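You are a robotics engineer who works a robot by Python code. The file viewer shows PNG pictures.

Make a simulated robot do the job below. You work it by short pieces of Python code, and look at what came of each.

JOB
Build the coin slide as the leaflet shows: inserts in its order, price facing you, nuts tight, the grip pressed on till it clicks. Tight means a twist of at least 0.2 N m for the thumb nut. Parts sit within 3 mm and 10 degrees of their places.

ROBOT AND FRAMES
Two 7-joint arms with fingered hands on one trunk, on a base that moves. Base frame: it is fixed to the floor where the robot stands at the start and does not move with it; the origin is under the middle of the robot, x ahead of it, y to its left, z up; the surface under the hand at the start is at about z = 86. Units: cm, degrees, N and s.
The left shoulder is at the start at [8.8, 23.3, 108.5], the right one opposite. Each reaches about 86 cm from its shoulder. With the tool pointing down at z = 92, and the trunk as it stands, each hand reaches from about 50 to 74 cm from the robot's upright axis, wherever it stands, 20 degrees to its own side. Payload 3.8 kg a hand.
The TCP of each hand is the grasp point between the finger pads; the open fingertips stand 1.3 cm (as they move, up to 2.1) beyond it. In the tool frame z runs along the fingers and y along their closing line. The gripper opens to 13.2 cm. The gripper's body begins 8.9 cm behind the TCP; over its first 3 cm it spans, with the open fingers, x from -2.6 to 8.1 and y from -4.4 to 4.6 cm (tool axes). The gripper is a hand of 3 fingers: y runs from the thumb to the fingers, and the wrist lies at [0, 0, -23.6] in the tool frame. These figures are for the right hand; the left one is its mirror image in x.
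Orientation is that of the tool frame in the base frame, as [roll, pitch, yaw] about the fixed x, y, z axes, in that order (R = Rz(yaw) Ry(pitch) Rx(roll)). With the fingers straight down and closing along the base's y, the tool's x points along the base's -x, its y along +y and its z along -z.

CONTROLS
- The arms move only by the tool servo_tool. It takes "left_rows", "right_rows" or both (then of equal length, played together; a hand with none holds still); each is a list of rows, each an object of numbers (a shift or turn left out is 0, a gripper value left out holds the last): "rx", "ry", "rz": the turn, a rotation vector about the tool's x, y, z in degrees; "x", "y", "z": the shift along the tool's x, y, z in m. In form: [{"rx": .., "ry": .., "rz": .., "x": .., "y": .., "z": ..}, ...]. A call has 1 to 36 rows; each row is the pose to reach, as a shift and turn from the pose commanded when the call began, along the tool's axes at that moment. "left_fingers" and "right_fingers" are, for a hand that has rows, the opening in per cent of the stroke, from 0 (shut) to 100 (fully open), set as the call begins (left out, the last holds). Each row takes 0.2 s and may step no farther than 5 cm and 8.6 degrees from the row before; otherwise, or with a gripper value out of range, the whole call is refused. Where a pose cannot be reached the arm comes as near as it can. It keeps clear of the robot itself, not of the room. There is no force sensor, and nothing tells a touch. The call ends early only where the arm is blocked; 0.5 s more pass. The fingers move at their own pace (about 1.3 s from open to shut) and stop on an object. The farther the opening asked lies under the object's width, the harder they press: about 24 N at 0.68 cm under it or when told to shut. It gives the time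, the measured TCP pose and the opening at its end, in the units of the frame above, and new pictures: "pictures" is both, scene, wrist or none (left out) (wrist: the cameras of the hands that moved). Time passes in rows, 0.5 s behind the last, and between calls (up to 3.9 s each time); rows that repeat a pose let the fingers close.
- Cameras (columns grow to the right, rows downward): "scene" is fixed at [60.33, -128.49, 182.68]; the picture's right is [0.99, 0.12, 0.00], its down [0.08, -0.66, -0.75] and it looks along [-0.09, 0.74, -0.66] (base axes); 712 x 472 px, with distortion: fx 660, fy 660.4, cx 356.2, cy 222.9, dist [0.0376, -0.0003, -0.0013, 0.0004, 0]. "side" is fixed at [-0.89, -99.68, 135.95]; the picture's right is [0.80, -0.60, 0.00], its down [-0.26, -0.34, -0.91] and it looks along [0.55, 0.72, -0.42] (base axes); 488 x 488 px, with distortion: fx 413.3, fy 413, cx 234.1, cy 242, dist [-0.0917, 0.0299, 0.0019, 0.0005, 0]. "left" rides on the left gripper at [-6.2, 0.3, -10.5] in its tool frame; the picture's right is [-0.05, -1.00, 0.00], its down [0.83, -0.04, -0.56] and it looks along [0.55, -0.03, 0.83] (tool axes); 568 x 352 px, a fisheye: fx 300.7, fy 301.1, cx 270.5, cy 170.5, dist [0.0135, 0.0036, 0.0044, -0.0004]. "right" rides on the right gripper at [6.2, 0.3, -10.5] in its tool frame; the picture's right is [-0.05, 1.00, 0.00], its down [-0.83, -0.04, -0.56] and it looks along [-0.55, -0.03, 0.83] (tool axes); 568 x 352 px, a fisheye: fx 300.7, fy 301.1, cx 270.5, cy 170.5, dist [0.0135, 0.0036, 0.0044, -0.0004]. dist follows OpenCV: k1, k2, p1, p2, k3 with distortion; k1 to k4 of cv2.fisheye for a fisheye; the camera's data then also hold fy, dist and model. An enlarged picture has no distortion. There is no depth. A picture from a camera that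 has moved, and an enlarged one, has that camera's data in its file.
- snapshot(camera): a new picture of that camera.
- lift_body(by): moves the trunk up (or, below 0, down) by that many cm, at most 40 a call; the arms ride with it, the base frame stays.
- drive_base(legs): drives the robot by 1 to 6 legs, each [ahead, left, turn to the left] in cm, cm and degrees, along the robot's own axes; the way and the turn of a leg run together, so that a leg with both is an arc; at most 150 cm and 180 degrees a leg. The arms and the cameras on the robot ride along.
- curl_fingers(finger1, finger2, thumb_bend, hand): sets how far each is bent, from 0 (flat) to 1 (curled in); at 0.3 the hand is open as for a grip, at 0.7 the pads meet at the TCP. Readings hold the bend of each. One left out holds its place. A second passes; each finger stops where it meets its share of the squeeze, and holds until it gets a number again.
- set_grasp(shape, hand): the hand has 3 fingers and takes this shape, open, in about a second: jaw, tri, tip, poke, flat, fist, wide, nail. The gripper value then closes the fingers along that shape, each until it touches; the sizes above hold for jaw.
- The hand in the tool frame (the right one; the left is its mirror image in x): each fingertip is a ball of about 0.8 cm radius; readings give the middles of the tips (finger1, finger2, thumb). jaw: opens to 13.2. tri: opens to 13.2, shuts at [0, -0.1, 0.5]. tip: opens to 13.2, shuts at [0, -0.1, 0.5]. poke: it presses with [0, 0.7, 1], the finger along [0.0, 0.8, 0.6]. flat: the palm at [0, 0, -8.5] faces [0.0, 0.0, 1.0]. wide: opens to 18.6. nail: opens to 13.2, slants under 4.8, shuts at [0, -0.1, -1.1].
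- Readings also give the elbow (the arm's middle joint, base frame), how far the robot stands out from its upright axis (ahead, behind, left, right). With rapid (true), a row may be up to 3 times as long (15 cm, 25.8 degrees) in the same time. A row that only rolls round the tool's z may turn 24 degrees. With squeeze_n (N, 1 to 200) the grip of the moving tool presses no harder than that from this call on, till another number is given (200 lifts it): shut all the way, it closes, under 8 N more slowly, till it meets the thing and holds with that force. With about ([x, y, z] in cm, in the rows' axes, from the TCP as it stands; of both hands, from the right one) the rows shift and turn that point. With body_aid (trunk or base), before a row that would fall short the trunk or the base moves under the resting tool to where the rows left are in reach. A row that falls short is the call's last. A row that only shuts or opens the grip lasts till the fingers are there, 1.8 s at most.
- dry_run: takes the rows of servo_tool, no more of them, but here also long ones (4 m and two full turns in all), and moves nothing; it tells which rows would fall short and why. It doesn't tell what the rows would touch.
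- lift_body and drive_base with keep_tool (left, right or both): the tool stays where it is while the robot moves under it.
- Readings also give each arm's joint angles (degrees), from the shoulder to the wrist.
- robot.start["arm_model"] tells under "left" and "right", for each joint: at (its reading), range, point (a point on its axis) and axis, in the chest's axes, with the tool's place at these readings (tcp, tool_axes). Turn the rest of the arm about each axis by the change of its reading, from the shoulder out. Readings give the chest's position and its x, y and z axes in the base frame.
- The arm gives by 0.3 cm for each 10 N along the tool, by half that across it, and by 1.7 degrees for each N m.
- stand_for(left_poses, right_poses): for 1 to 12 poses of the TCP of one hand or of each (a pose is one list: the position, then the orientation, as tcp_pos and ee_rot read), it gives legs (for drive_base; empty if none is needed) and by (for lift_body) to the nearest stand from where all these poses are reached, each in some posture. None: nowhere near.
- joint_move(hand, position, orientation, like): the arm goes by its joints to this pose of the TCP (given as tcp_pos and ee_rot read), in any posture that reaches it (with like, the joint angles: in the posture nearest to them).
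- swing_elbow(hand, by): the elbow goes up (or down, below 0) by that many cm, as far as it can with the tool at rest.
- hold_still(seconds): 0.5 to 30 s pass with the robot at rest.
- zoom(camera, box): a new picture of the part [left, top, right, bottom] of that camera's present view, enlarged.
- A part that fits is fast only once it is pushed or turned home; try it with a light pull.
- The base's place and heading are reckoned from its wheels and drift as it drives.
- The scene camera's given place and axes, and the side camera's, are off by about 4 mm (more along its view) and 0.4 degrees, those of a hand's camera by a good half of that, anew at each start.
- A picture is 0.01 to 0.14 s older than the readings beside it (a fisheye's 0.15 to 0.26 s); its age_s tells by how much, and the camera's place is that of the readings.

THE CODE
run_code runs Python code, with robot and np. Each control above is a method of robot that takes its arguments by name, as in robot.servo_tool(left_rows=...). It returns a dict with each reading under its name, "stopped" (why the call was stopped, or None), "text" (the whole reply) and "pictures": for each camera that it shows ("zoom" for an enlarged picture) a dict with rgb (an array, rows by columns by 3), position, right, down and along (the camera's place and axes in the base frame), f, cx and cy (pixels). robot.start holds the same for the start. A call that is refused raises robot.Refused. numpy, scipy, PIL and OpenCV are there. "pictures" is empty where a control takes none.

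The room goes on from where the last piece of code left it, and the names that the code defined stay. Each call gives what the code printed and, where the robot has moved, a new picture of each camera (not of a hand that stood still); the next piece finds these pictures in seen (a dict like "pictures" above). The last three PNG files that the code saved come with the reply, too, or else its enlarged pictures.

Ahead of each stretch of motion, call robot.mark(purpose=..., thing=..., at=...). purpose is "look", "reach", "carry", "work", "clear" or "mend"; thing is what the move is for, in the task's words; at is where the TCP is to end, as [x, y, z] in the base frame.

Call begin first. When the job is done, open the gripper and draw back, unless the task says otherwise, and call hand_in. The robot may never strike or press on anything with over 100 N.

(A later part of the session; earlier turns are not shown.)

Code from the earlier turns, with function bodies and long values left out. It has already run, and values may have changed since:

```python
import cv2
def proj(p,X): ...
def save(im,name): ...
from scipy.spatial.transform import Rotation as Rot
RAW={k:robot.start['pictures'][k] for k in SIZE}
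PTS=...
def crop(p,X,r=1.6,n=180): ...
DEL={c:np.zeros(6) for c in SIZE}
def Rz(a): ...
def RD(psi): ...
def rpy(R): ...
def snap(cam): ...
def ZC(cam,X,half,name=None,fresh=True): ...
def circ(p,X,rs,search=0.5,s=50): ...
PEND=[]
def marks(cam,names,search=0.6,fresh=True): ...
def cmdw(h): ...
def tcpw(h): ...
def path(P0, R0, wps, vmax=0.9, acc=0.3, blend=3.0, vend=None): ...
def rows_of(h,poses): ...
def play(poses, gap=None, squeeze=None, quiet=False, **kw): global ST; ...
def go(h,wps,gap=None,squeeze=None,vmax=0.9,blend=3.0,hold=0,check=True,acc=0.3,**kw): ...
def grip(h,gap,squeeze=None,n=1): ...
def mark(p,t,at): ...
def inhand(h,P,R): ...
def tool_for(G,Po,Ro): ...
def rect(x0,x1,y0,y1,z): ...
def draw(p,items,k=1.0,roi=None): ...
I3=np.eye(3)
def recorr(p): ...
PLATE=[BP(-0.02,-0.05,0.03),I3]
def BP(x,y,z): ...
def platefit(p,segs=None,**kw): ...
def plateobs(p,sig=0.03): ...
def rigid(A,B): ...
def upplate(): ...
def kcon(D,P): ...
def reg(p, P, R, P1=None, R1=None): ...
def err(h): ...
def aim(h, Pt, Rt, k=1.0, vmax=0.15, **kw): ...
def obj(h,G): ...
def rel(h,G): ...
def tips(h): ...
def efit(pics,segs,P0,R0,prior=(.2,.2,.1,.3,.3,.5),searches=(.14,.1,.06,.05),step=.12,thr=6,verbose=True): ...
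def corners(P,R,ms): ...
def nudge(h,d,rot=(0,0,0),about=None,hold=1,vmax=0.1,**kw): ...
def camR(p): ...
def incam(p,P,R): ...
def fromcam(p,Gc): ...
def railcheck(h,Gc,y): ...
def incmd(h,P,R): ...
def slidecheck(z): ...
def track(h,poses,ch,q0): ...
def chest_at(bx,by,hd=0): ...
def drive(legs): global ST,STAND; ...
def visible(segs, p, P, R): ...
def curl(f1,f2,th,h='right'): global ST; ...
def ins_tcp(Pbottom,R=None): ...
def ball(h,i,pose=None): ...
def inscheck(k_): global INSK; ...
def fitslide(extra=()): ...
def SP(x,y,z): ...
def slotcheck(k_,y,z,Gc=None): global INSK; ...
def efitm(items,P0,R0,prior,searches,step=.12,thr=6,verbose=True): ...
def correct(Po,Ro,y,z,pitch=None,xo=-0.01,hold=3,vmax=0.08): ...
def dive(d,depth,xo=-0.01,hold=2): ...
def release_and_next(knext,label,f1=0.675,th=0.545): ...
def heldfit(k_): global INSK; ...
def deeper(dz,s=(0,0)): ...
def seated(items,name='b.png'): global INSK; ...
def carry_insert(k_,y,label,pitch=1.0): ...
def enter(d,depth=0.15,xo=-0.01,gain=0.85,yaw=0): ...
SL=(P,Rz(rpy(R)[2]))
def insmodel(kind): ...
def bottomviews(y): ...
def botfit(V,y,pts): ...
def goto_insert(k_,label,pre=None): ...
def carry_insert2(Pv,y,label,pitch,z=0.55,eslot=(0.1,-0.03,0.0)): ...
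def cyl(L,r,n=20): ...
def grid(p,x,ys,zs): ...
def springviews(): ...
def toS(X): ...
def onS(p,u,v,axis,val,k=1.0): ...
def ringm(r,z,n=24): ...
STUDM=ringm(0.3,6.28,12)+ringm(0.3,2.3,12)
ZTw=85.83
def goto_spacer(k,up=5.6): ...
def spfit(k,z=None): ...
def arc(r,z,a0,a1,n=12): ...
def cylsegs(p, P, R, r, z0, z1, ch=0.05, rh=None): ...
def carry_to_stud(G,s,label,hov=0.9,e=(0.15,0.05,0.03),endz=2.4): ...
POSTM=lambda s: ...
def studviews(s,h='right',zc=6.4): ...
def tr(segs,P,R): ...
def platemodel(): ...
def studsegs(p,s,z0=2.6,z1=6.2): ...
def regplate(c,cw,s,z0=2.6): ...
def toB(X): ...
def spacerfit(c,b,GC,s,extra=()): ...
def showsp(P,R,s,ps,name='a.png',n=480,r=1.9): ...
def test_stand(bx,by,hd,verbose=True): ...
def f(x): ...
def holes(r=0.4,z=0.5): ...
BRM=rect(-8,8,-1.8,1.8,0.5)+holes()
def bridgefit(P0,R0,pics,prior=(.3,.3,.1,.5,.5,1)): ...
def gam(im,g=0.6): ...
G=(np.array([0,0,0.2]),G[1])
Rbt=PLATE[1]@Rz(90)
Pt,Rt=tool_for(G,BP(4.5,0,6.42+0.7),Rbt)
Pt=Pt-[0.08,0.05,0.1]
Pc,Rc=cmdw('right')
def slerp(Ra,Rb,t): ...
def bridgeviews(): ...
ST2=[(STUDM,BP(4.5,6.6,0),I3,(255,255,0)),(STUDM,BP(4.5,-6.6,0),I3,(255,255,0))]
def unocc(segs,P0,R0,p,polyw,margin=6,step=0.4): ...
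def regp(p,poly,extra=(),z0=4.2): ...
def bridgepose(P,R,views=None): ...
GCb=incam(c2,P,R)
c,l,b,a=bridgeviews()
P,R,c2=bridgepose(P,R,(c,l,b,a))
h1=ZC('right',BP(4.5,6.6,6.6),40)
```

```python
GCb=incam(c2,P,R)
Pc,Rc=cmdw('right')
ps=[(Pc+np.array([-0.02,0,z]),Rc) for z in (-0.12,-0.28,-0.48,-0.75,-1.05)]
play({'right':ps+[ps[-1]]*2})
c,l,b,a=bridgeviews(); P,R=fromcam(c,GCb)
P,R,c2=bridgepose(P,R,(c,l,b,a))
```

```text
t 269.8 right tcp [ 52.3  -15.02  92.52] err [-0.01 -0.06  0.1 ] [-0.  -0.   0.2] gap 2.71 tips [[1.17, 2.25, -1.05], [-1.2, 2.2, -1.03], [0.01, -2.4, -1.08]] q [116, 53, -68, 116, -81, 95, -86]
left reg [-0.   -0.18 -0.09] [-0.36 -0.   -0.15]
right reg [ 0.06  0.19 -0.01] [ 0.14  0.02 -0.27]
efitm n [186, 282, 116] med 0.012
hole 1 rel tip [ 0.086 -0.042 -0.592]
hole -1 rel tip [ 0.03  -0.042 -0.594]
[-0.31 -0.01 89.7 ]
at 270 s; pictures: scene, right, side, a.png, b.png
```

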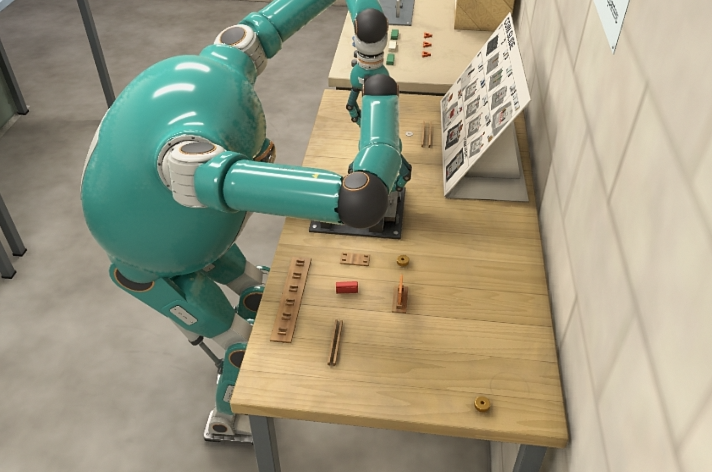

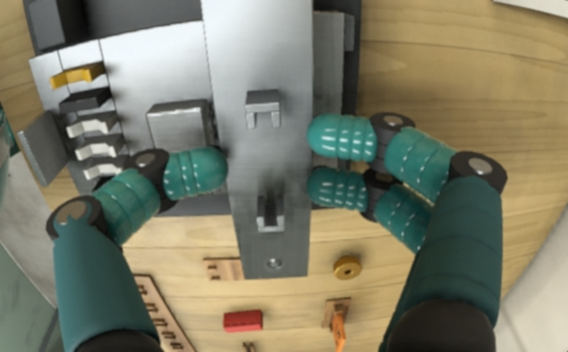

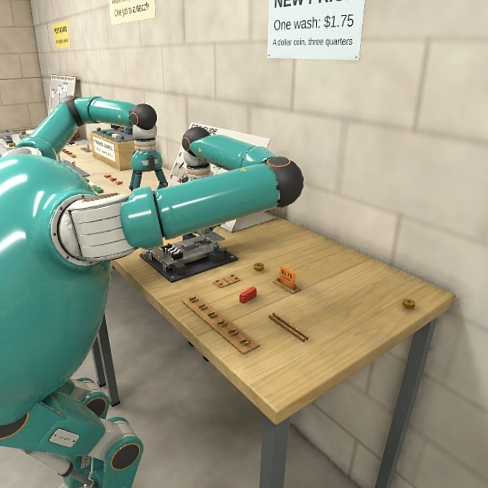

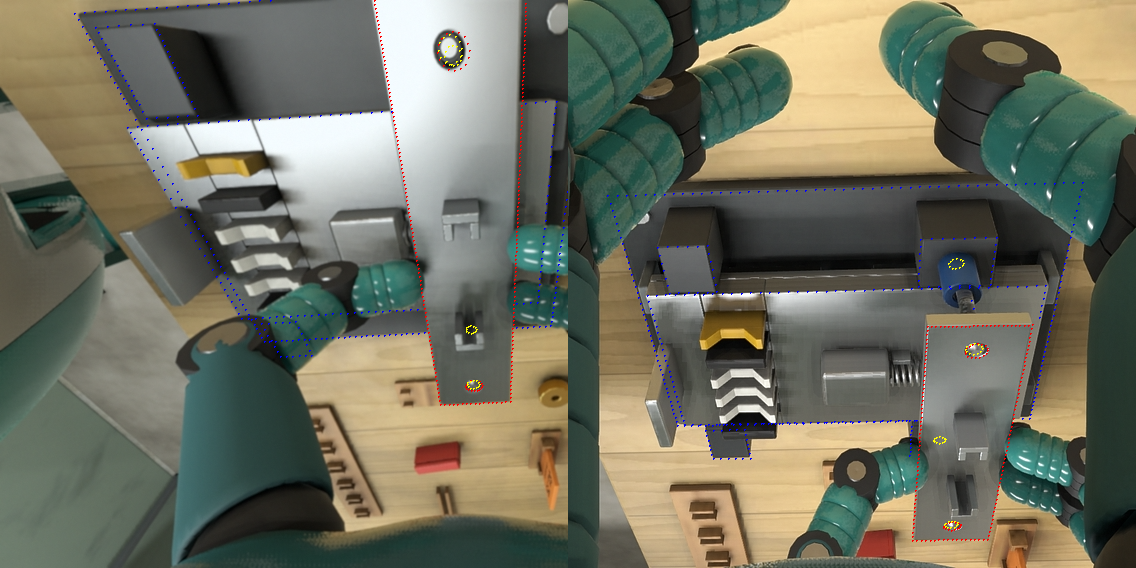

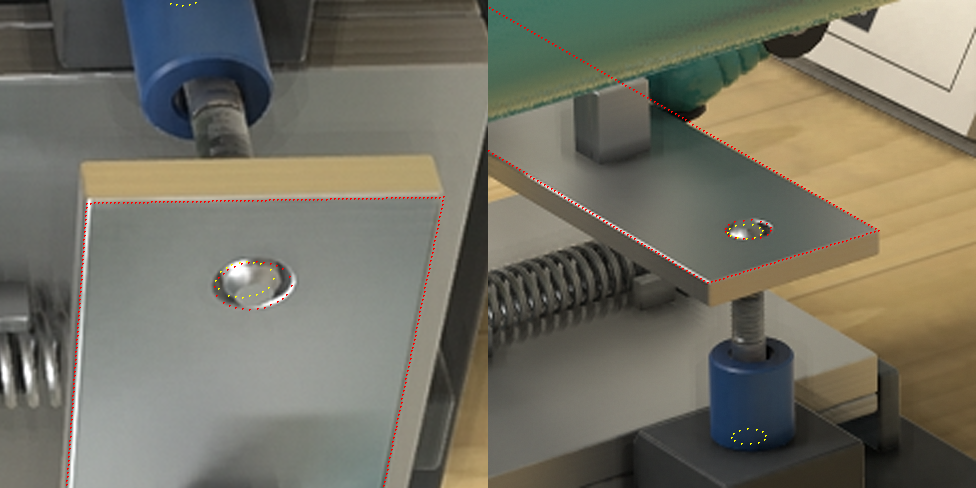

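```python
Pc,Rc=cmdw('right')
go('right',[(Pc+[-0.03,0.02,-0.4],Rc),(Pc+[-0.05,0.03,-1.92],Rc)],vmax=0.1,blend=0.3,check=False,hold=2)
c,l,b,a=bridgeviews(); P,R=fromcam(c,GCb)
P,R,c2=bridgepose(P,R,(c,l,b,a))
```

```text
t 271.3 right tcp [ 52.21 -15.05  90.73] err [-0.05 -0.12  0.23] [-0.  -0.   0.2] gap 2.72 tips [[1.28, 2.16, -1.12], [-1.2, 2.2, -1.03], [0.0, -2.37, -1.26]] q [114, 52, -69, 117, -83, 94, -85]
left reg [0.06 0.03 0.03] [-0.16  0.04 -0.01]
right reg [ 0.07  0.15 -0.02] [ 0.21 -0.19  0.11]
efitm n [183, 287, 115] med 0.014
hole 1 rel tip [-0.066 -0.036 -2.462]
hole -1 rel tip [-0.1   -0.036 -2.495]
[ 0.3  -0.14 89.8 ]
at 271 s; pictures: scene, right, side, a.png, b.png
```

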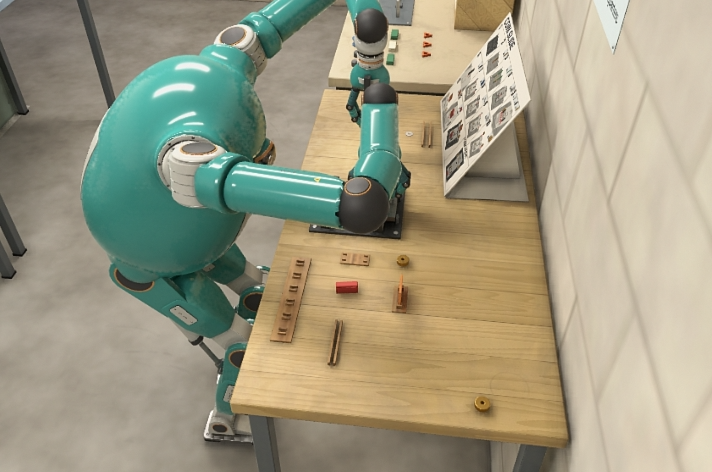

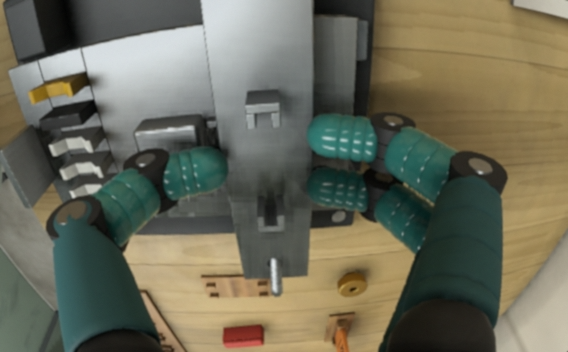

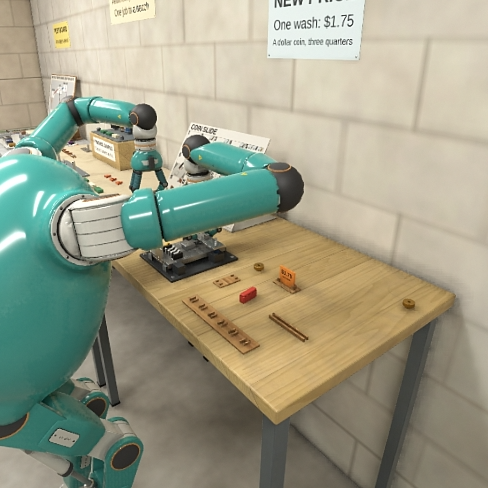

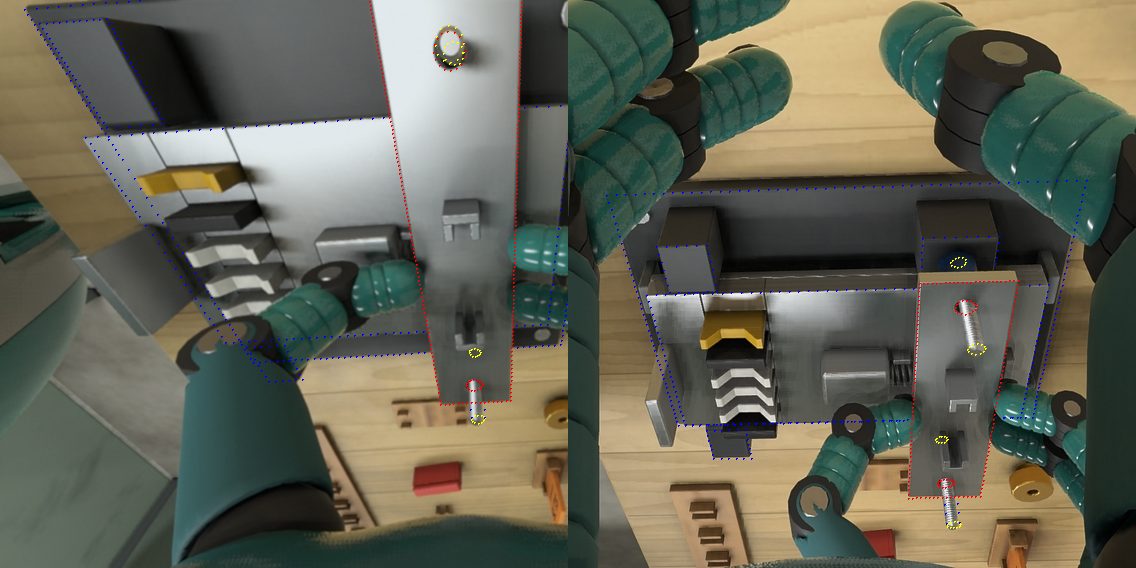

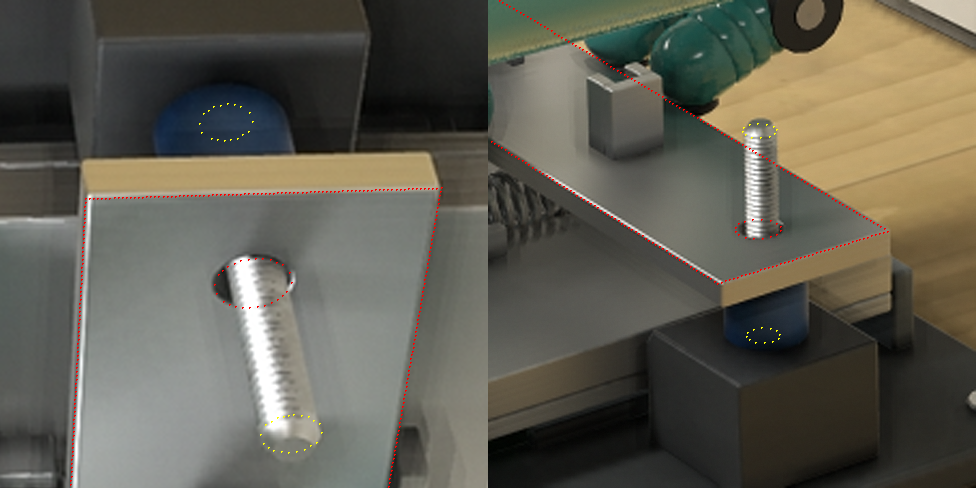

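```python
Pc,Rc=cmdw('right'); mark('clear','bridge',Pc+[0,0,5])
grip('right',4.0,n=2)
PEND.clear(); v=marks('scene',['w1','w2','n2']); PEND.clear(); save(np.hstack(v),'b.png')
ST=robot.set_grasp(shape='nail',hand='left')
Pw=np.array([PTS['w1'][0],PTS['w1'][1],ZTw]); RL=RD(90)
Pn2=np.array([PTS['n2'][0],PTS['n2'][1],ZTw])
pr=path(Pc,Rc,[(Pc+[0,0,5],Rc,0.4),(Pc+[5,-12,6],RD(262)),(Pn2+[-1,2,9.5],RD(230))],blend=1.5,acc=0.35)
Pl,Rl=cmdw('left')
pl=path(Pl,Rl,[(Pw+[0,-0.5,6],RL),(Pw+RL@[0,-0.15,0]+[0,0,1.6],RL,0.3)],blend=2,vmax=0.3,acc=0.2)
print(len(pr),len(pl)); print(robot.dry_run(right_rows=rows_of('right',pr))['text'][:300]); print(robot.dry_run(left_rows=rows_of('left',pl))['text'][:100])
```

```text
t 272.7 right tcp [ 52.31 -14.98  90.44] err [ 0.05 -0.05 -0.06] [-0.  -0.   0.2] gap 3.88 tips [[1.2, 2.89, -1.17], [-1.2, 2.79, -1.09], [-0.08, -2.89, -1.22]] q [113, 52, -69, 117, -83, 94, -85]
0 scene w1 [-0.209  0.09 ]
1 scene w2 [-0.015 -0.027]
2 scene n2 [ 0.024 -0.025]
17 11
every row is in reach
right fingertips at the last pose, as now bent (base frame): [[76.8, -62.1, 96.7], [75.3, -64.0, 96.6], [71.6, -59.4, 96.8]]
every row is in reach
left fingertips at the last pose, as now bent (base frame): [[39.0, 14.9, 86.9
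at 274 s; pictures: scene, right, left, side, b.png
```

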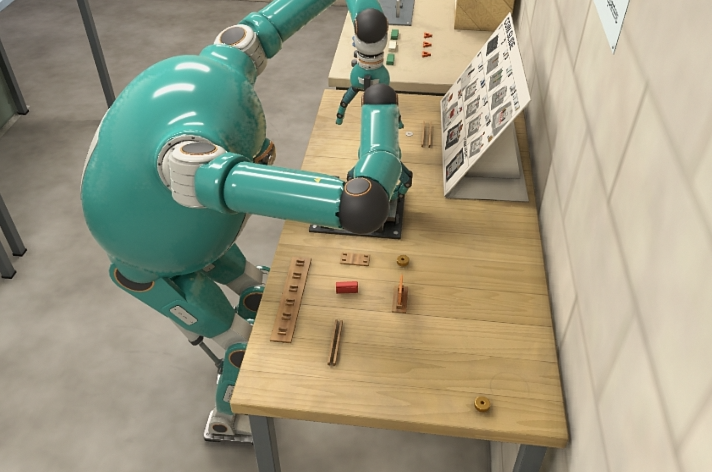

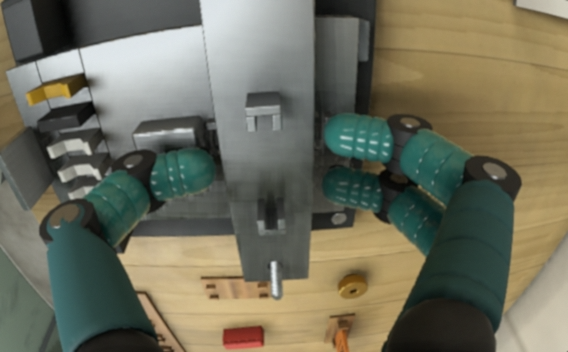

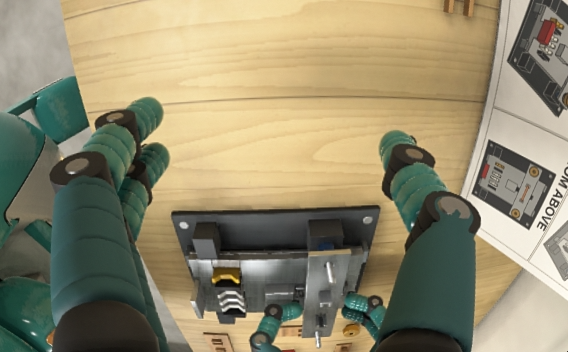

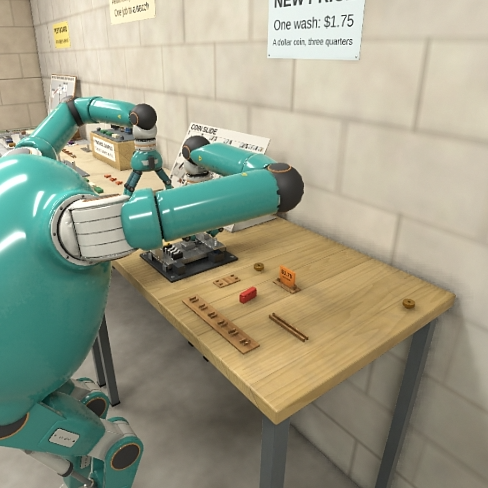

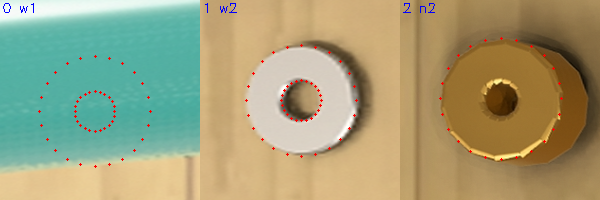

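```python
mark('reach','washer',Pw)
play({'right':pr,'left':pl},{'left':2.6})
def wfit(k,name='a.png',X=None):
    X=PTS[k].copy() if X is None else X
    c=ZC('left',X,45); Y,vis=circ(c,X,[0.36,1.0],0.5); Pt,Rt=tcpw('left'); print('seen',(Y-X).round(2),'in tool',(Rt.T@(Y-Pt)).round(2),'vs cmd',(Y-cmdw('left')[0]).round(2))
    b=ZC('scene',X,20)
    save(np.hstack([draw(c,[(ringm(1,0)+ringm(.36,0),Y,I3,(255,0,0))],475/568),b['rgb']]),name); return Y,c
Y,c=wfit('w1')
```

```text
t 277.6 right tcp [ 73.12 -61.57  95.64] err [ 0.26 -0.11  0.31] [-0.   0.1  0.1] gap 3.88 tips [[1.2, 2.89, -1.17], [-1.2, 2.79, -1.09], [-0.08, -2.89, -1.22]] q [107, 77, -66, 43, -90, 102, -144]
t 277.6 left tcp [45.96 13.89 87.45] err [-0.21 -0.14  0.02] [-0.  -0.  -0.2] gap 2.64 tips [[-1.18, 2.08, -1.06], [1.16, 2.13, -1.1], [0.07, -2.35, -1.05]] q [114, 88, -83, 135, -81, 80, 66]
seen [0.2  0.02 0.  ] in tool [-0.16 -0.26  1.49] vs cmd [ 0.05  0.02 -1.47]
at 278 s; pictures: scene, right, left, side, a.png
```

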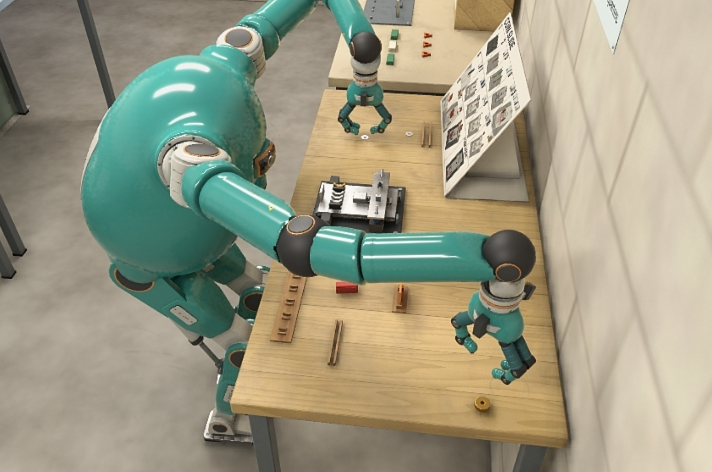

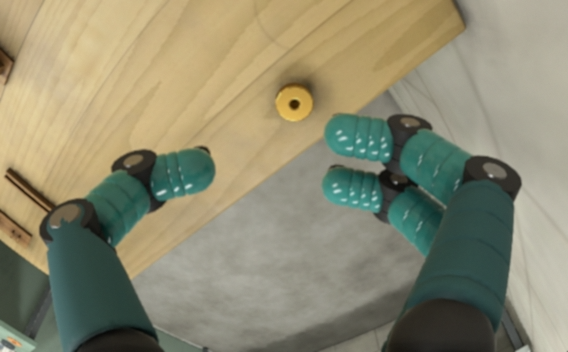

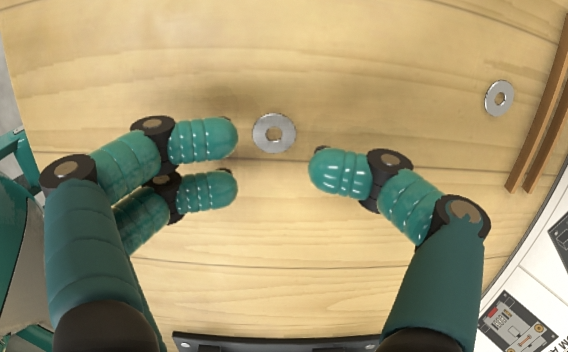

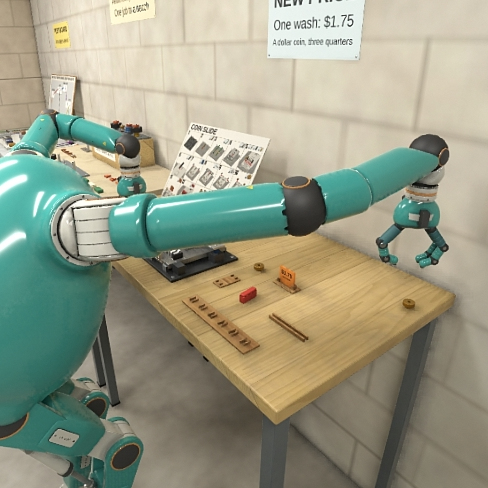

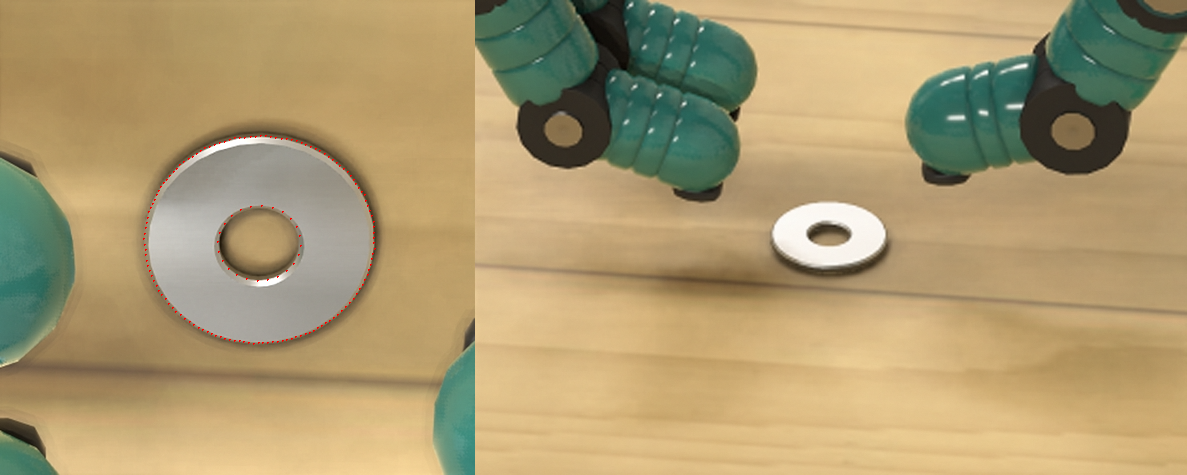

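```python
print(DEL)
for h in('left','right'):
    p=snap(h); raw=RAW[h]; Pt=np.array(ST[h+'_tcp_pos']); Rt=Rot.from_euler('xyz',ST[h+'_ee_rot'],degrees=True).as_matrix()
    print(h,(Rt.T@(np.array(raw['position'])-Pt)).round(2),(Rt.T@np.array(raw['along'])).round(3),(Rt.T@np.array(raw['right'])).round(3))
def mount(h):
    s=-1 if h=='left' else 1
    C=np.stack([[-0.05,s*1.0,0],[-s*0.83,-0.04,-0.56],[-s*0.55,-0.03,0.83]],1); U,_,Vt=np.linalg.svd(C); return np.array([s*6.2,0.3,-10.5]),U@Vt
print(mount('left'))
```

```text
{'scene': array([-0.104,  0.125,  0.342,  0.028,  0.216,  0.163]), 'side': array([-0.038,  0.281, -0.398,  0.142, -0.031, -0.165]), 'left': array([-0.134,  0.116,  0.004, -0.013,  0.029,  0.052]), 'right': array([ 0.082,  0.097,  0.063, -0.001, -0.048,  0.199])}
left [ -6.3    0.11 -10.44] [ 0.554 -0.029  0.832] [-0.051 -0.999 -0.001]
right [  6.42   0.34 -10.46] [-0.556 -0.027  0.831] [-0.051  0.999 -0.002]
(array([ -6.2,   0.3, -10.5]), array([[-0.05 ,  0.83 ,  0.555],
       [-0.999, -0.041, -0.029],
       [-0.001, -0.556,  0.831]]))
at 278 s; pictures: none, as the robot has not moved
```

```python
def camtool(h):
    p0,C=mount(h); return p0+C@DEL[h][:3]
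def intoolc(h,c,X): return camtool(h)+tcpw(h)[1].T@(X-c['position'])
t_=intoolc('left',c,Y); print(t_.round(2))
Pl,Rl=cmdw('left'); s=Rl@[t_[0],t_[1]-0.1,0]; print(s)
Pd=np.array([Pl[0]+s[0],Pl[1]+s[1],ZTw-0.15])
go('left',[(Pd+[0,0,0.8],Rl),(Pd,Rl,0.1)],vmax=0.15,blend=0.3,hold=1,check=False)
Y,c=wfit('w1'); print(intoolc('left',c,Y).round(2))
```

```text
[-0.06 -0.07  1.43]
[0.168 0.057 0.   ]
t 278.6 left tcp [46.28 14.18 85.78] err [-0.07  0.1   0.1 ] [-0.  -0.  -0.2] gap 2.64 tips [[-1.18, 2.08, -1.06], [1.16, 2.13, -1.1], [0.07, -2.35, -1.05]] q [112, 88, -84, 134, -84, 78, 66]
seen [0.29 0.16 0.  ] in tool [-0.01 -0.04 -0.18] vs cmd [-0.03  0.11  0.28]
[-0.04  0.08 -0.3 ]
at 279 s; pictures: scene, left, side, a.png
```

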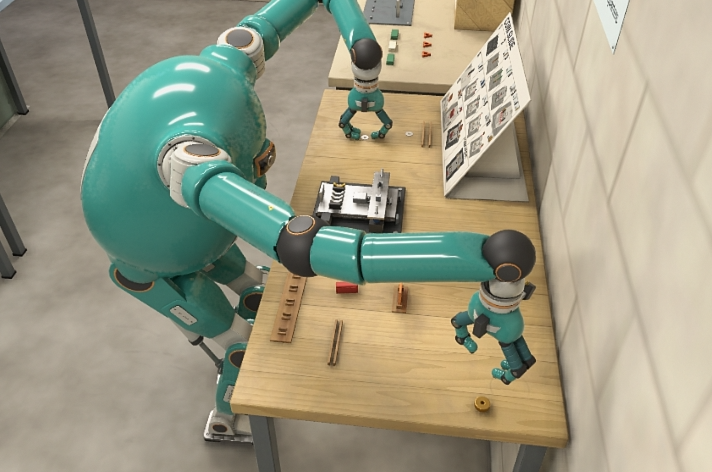

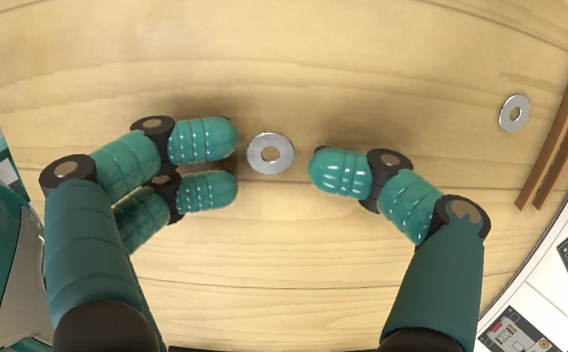

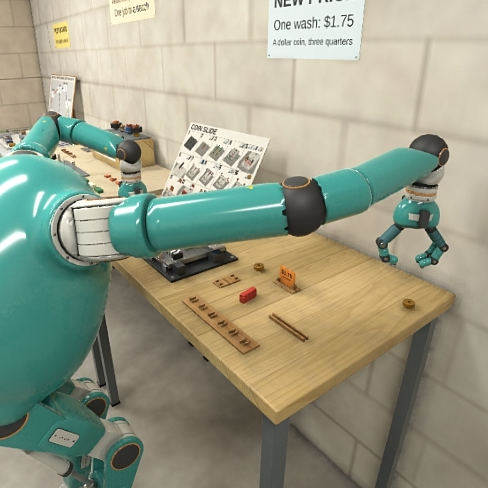

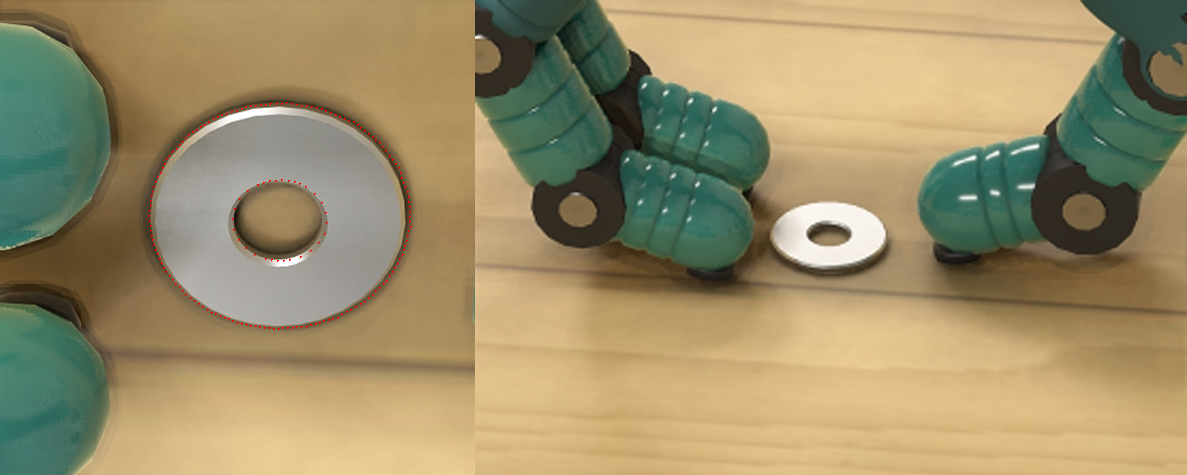

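```python
Pl,Rl=cmdw('left'); Pd=Pl+[0,0,-0.25]
play({'left':[(Pd,Rl)]})
grip('left',0,squeeze=5,n=6)
Y,c=wfit('w1'); print(intoolc('left',c,Y).round(2))
```

```text
t 279.1 left tcp [46.39 14.2  85.68] err [0.04 0.11 0.25] [-0.  -0.2 -0.2] gap 2.67 tips [[-1.18, 2.08, -1.06], [1.16, 2.13, -1.1], [-0.05, -2.19, -1.2]] q [112, 88, -84, 134, -84, 78, 66]
t 280.6 left tcp [46.3  14.11 85.64] err [-0.05  0.03  0.21] [ 0.   0.  -0.2] gap 1.08 tips [[-1.22, 1.17, -1.07], [1.27, 1.2, -1.08], [-0.02, -1.54, -1.28]] q [112, 88, -84, 134, -84, 78, 66]
seen [ 0.29 -0.11  0.  ] in tool [ 0.19 -0.03 -0.32] vs cmd [-0.02 -0.17  0.53]
[ 0.14  0.01 -0.27]
at 281 s; pictures: scene, left, side, a.png
```

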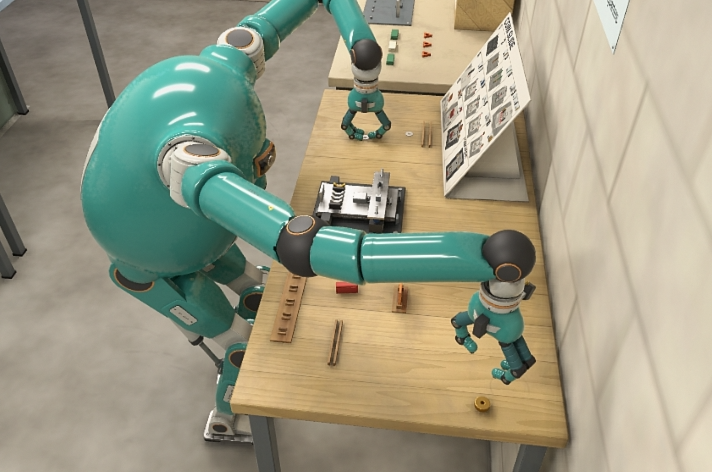

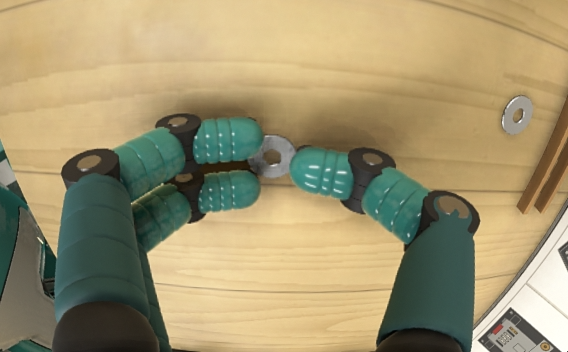

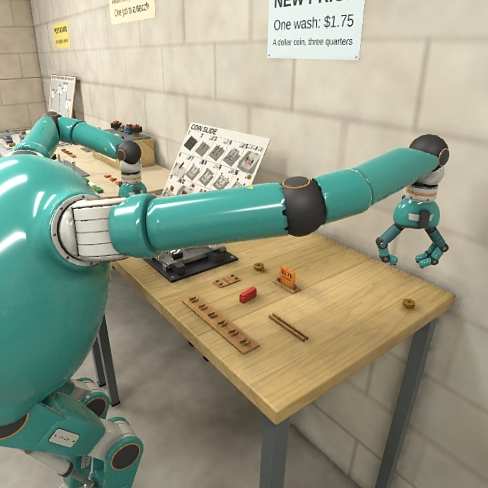

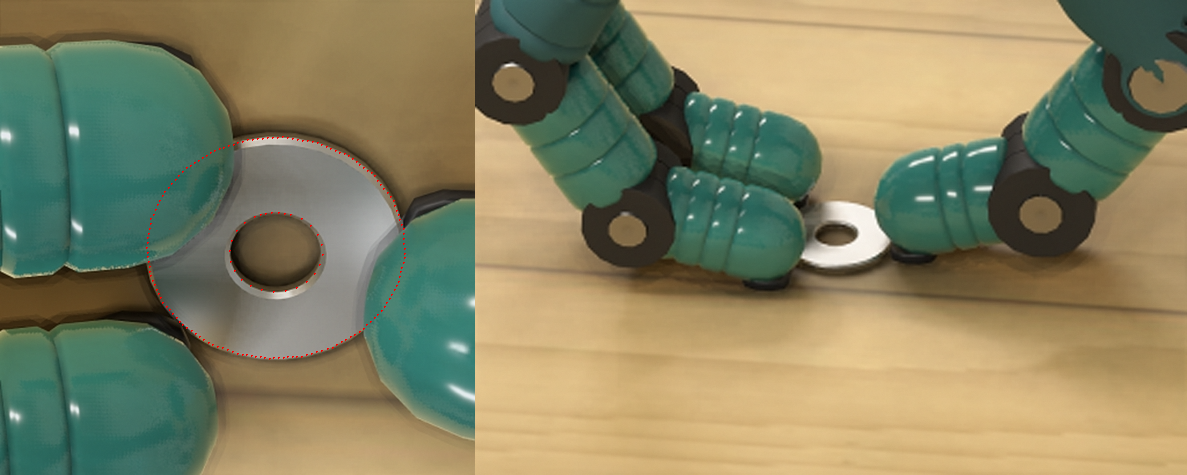

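```python
Pl,Rl=cmdw('left'); mark('carry','washer',BP(4.5,6.6,4.6))
GCw=incam(c,Y-[0,0,0.0],I3)
play({'left':[(Pl+[0,0,z],Rl) for z in (0.4,1.2,2.0,2.0,2.0)]})
c=ZC('left',tcpw('left')[0],45); P,R=fromcam(c,GCw); b=ZC('scene',P,20)
WM=ringm(1,0)+ringm(.36,0)
save(np.hstack([draw(c,[(WM,P,R,(255,0,0))],475/568),draw(b,[(WM,P,R,(255,0,0))])]),'a.png')
```

```text
t 281.7 left tcp [46.21 13.99 87.57] err [-0.13 -0.09  0.14] [ 0.   0.  -0.2] gap 0.87 tips [[-1.27, 1.22, -1.02], [1.21, 1.22, -0.96], [0.04, -1.54, -1.12]] q [114, 88, -82, 134, -81, 80, 66]
at 282 s; pictures: scene, left, side, a.png
```

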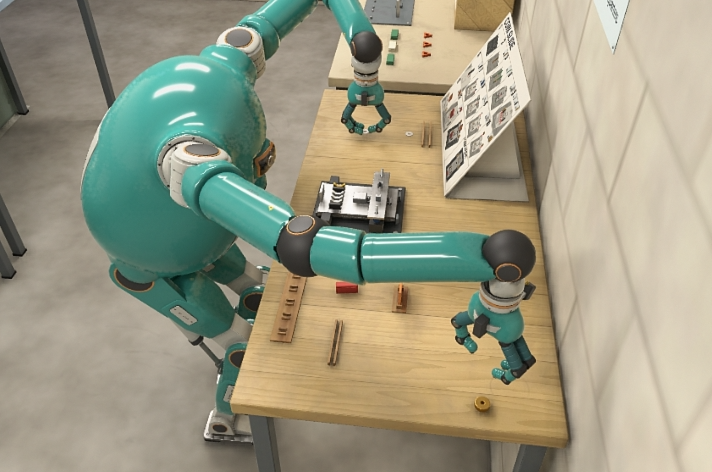

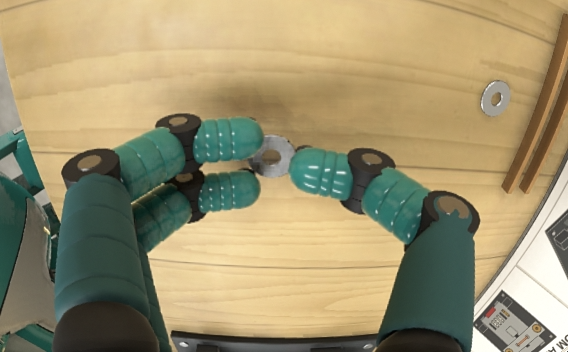

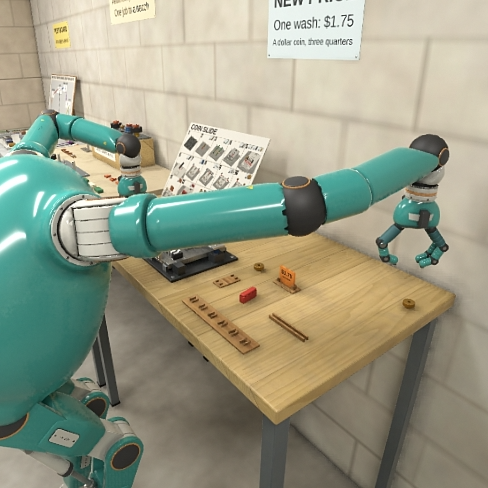

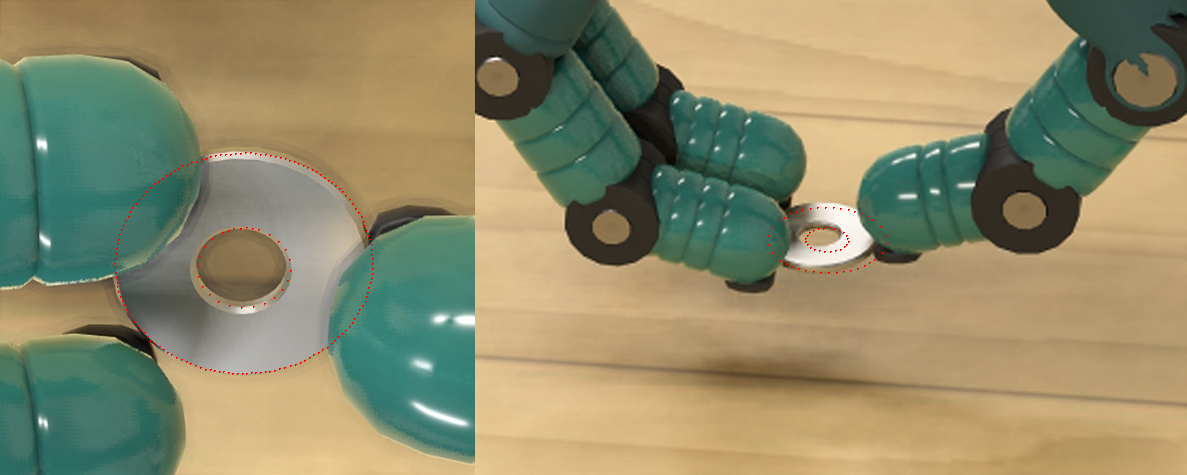

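```python
def carry_washer(P,s,e=(-0.1,0,0.08),hov=0.6):
    t_=intoolc('left',c,P); Pl,Rl=cmdw('left'); Pt=BP(4.5,6.6*s,6.42+0.15+hov)-Rl@t_-np.array(e)
    w=[(Pl+[0.3,-0.6,2.2],Rl,0.3),([Pt[0]-1,-2.0,95.2],Rl)]
    if s<0: w.append(([Pt[0],Pt[1]+3,95.3],Rl))
    go('left',w+[(Pt+[0,0,1.3],Rl,0.45),(Pt,Rl,0.2)],blend=1.5,hold=3,vmax=0.7,acc=0.25)
BRP=(BP(4.5,0,3.92),PLATE[1]@Rz(90))
def washerviews(s,GCw,fit=True):
    X=BP(4.5,6.6*s,6.4)
    c=ZC('left',X,55); cw=ZC('left',BP(1,4*s,3),150,fresh=False); b=ZC('scene',X,16); a=ZC('side',X,13)
    poly=[BP(x,y,z) for x in(2.7,6.3) for y in(-8,8) for z in(3.9,4.42)]
    S=unocc(platemodel(),*PLATE,cw,poly)
    Pf,Rf=efitm([(cw,S),(c,studsegs(c,s,4.6,6.2))],*PLATE,prior=(.3,.3,.2,.15,.15,.3),searches=(.35,.2,.12,.07,.05),thr=2,verbose=False)
    print('reg',(Pf-PLATE[0]).round(2),rpy(Rf@PLATE[1].T).round(2)); c=reg(c,Pf,Rf)
    P,R=fromcam(c,GCw); print('pred',(toB(P)-[4.5,6.6*s,6.57]).round(3))
    if fit:
        P,R=efitm([(c,WM),(b,WM)],P,R,prior=(.2,.2,.2,4,4,.1),searches=(.2,.12,.07,.05),thr=2,step=.05,verbose=False)
        print('fit ',(toB(P)-[4.5,6.6*s,6.57]).round(3),rpy(R).round(1))
    its=[(WM,P,R,(255,0,0)),(STUDM[:12],BP(4.5,6.6*s,0),I3,(0,0,255))]
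    save(np.hstack([draw(crop(p,X,1.8,480),its) for p in(c,b,a)]),'a.png'); return P,R,c
carry_washer(P,1)
P,R,c=washerviews(1,GCw)
```

```text
t 285.0 left tcp [52.35 -8.32 93.35] err [-0.02 -0.05 -0.1 ] [ 0.   0.  -0.2] gap 0.86 tips [[-1.22, 1.07, -1.14], [1.16, 1.07, -1.14], [0.03, -1.54, -1.1]] q [129, 46, -81, 107, -74, 86, 84]
reg [-0.04  0.21 -0.01] [-0.51  0.08 -0.17]
pred [ 0.085 -0.218  0.411]
fit  [ 0.115 -0.134  0.542] [0.5 1.7 0.2]
at 285 s; pictures: scene, left, side, a.png
```

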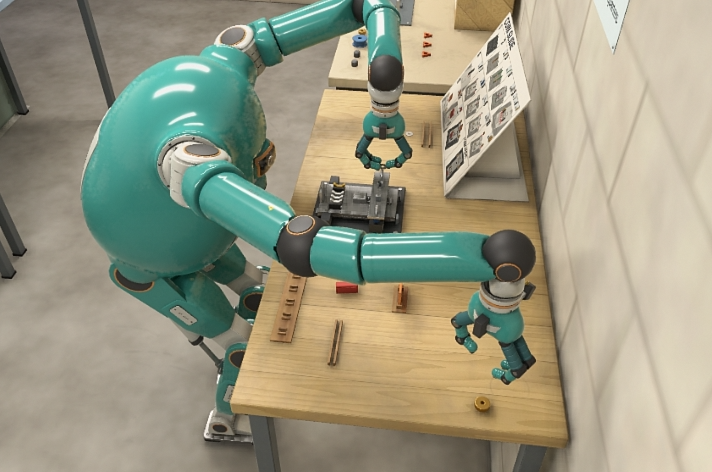

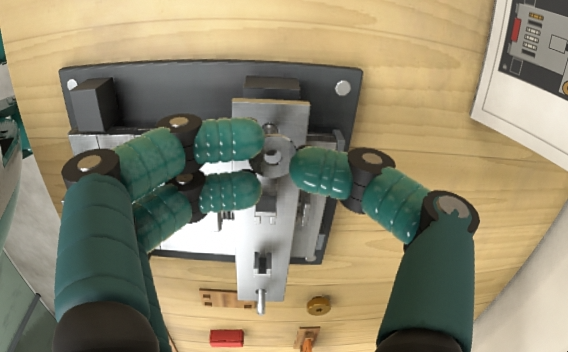

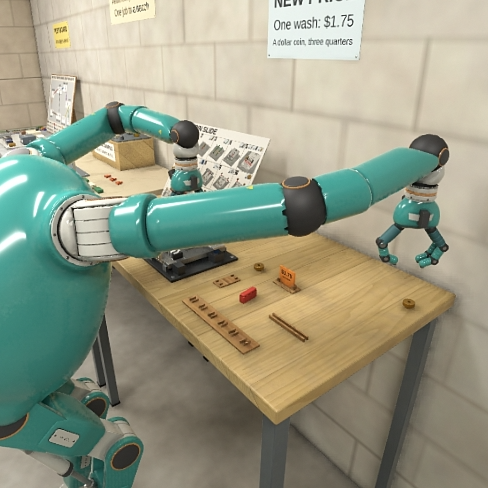

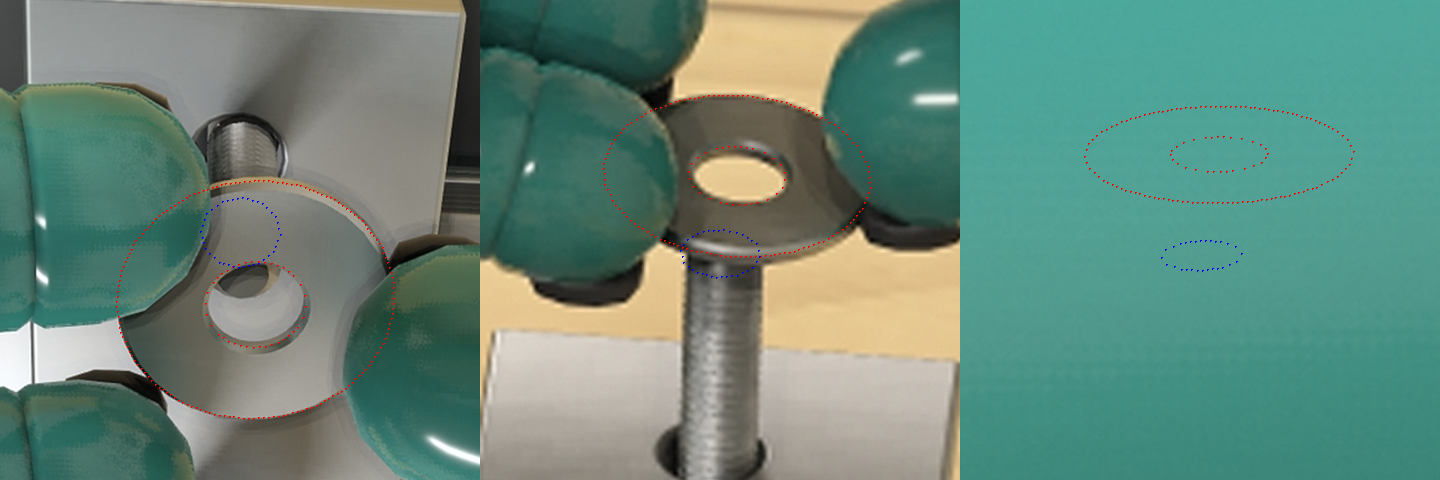

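```python
X=BP(4.5,6.6,6.4)
c0=ZC('left',X,45); cw=ZC('left',BP(1,4,3),150,fresh=False)
SM=ringm(0.3,6.28,16)+ringm(0.19,6.42,12)+ringm(0.3,4.42,16)
save(np.hstack([draw(c0,[(SM,BP(4.5,6.6,0),I3,(0,0,255))]),draw(cw,[(platemodel(),*PLATE,(0,0,255)),(BRM,*BRP,(255,0,0)),(SM,BP(4.5,-6.6,0),I3,(0,0,255))])]),'a.png')
save(cv2.resize(c0['rgb'][60:420,100:460],None,fx=2.5,fy=2.5,interpolation=cv2.INTER_CUBIC),'b.png')
```

```text
at 285 s; pictures: a.png, b.png
```

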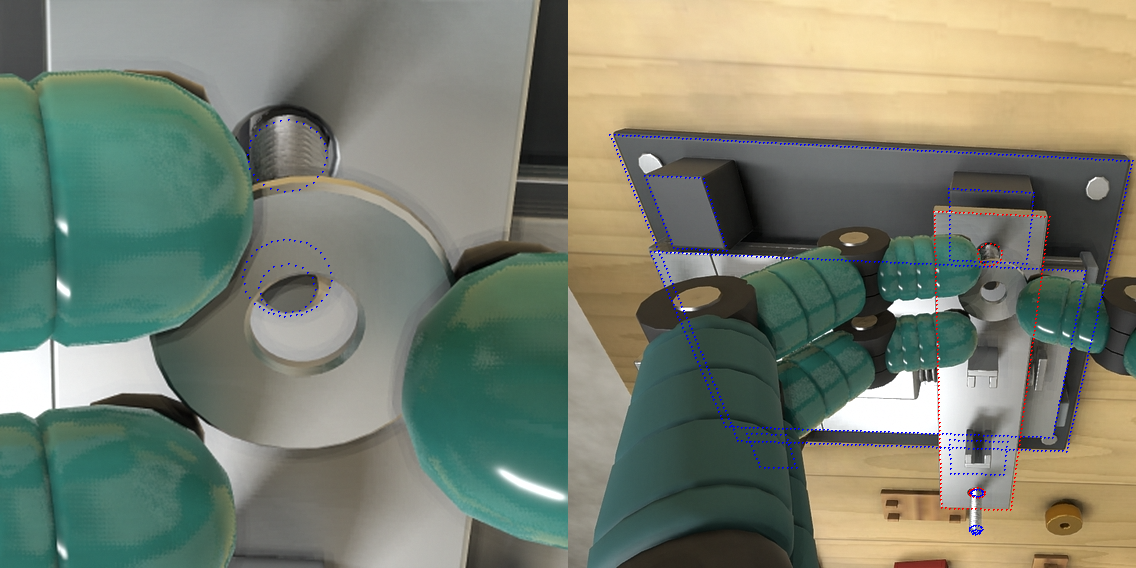

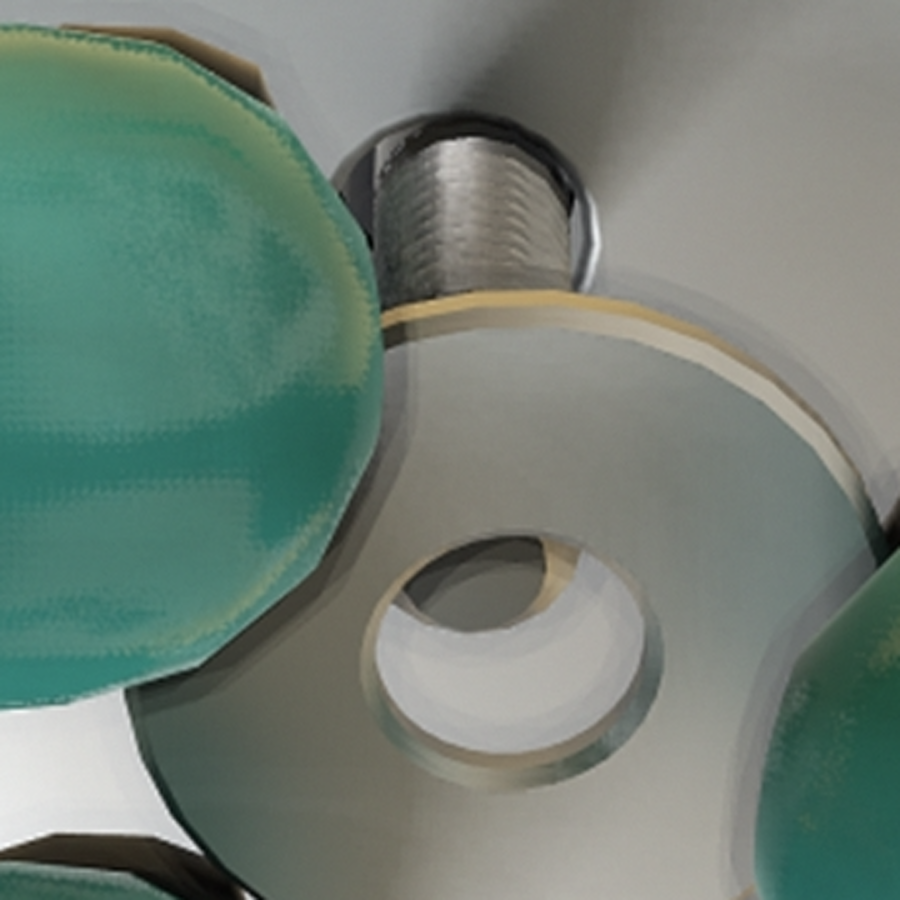

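```python
def washerfit(s,GCw,shift=(0,0,0),views=None):
    X=BP(4.5,6.6*s,6.4)
    c,b=views or (ZC('left',X,45),ZC('scene',X,16))
    c=dict(c); c['position']=c['position']+np.array(shift)
    P,R=fromcam(c,GCw); print('pred',(toB(P)-[4.5,6.6*s,6.57]).round(3))
    W2=ringm(.97,0)+ringm(.39,-0.02)
    P,R=efitm([(c,W2),(b,W2)],P,R,prior=(.2,.2,.2,4,4,.1),searches=(.2,.12,.07,.05),thr=2,step=.05,verbose=False)
    print('fit ',(toB(P)-[4.5,6.6*s,6.57]).round(3),rpy(R).round(1))
    its=[(W2,P,R,(255,0,0)),(SM,BP(4.5,6.6*s,0),I3,(0,0,255))]
    save(np.hstack([draw(crop(p,X,1.6,560),its) for p in(c,b)]),'a.png'); return P,R,c,b
GCw0=GCw; P_,R_=fromcam(c,GCw); GCw=incam(c,P,R)
P,R,c,b=washerfit(1,GCw0,views=(c0,ZC('scene',X,16)))
```

```text
pred [0.07  0.043 0.332]
fit  [0.103 0.057 0.424] [ 0.4  2.3 -0. ]
at 285 s; pictures: a.png
```

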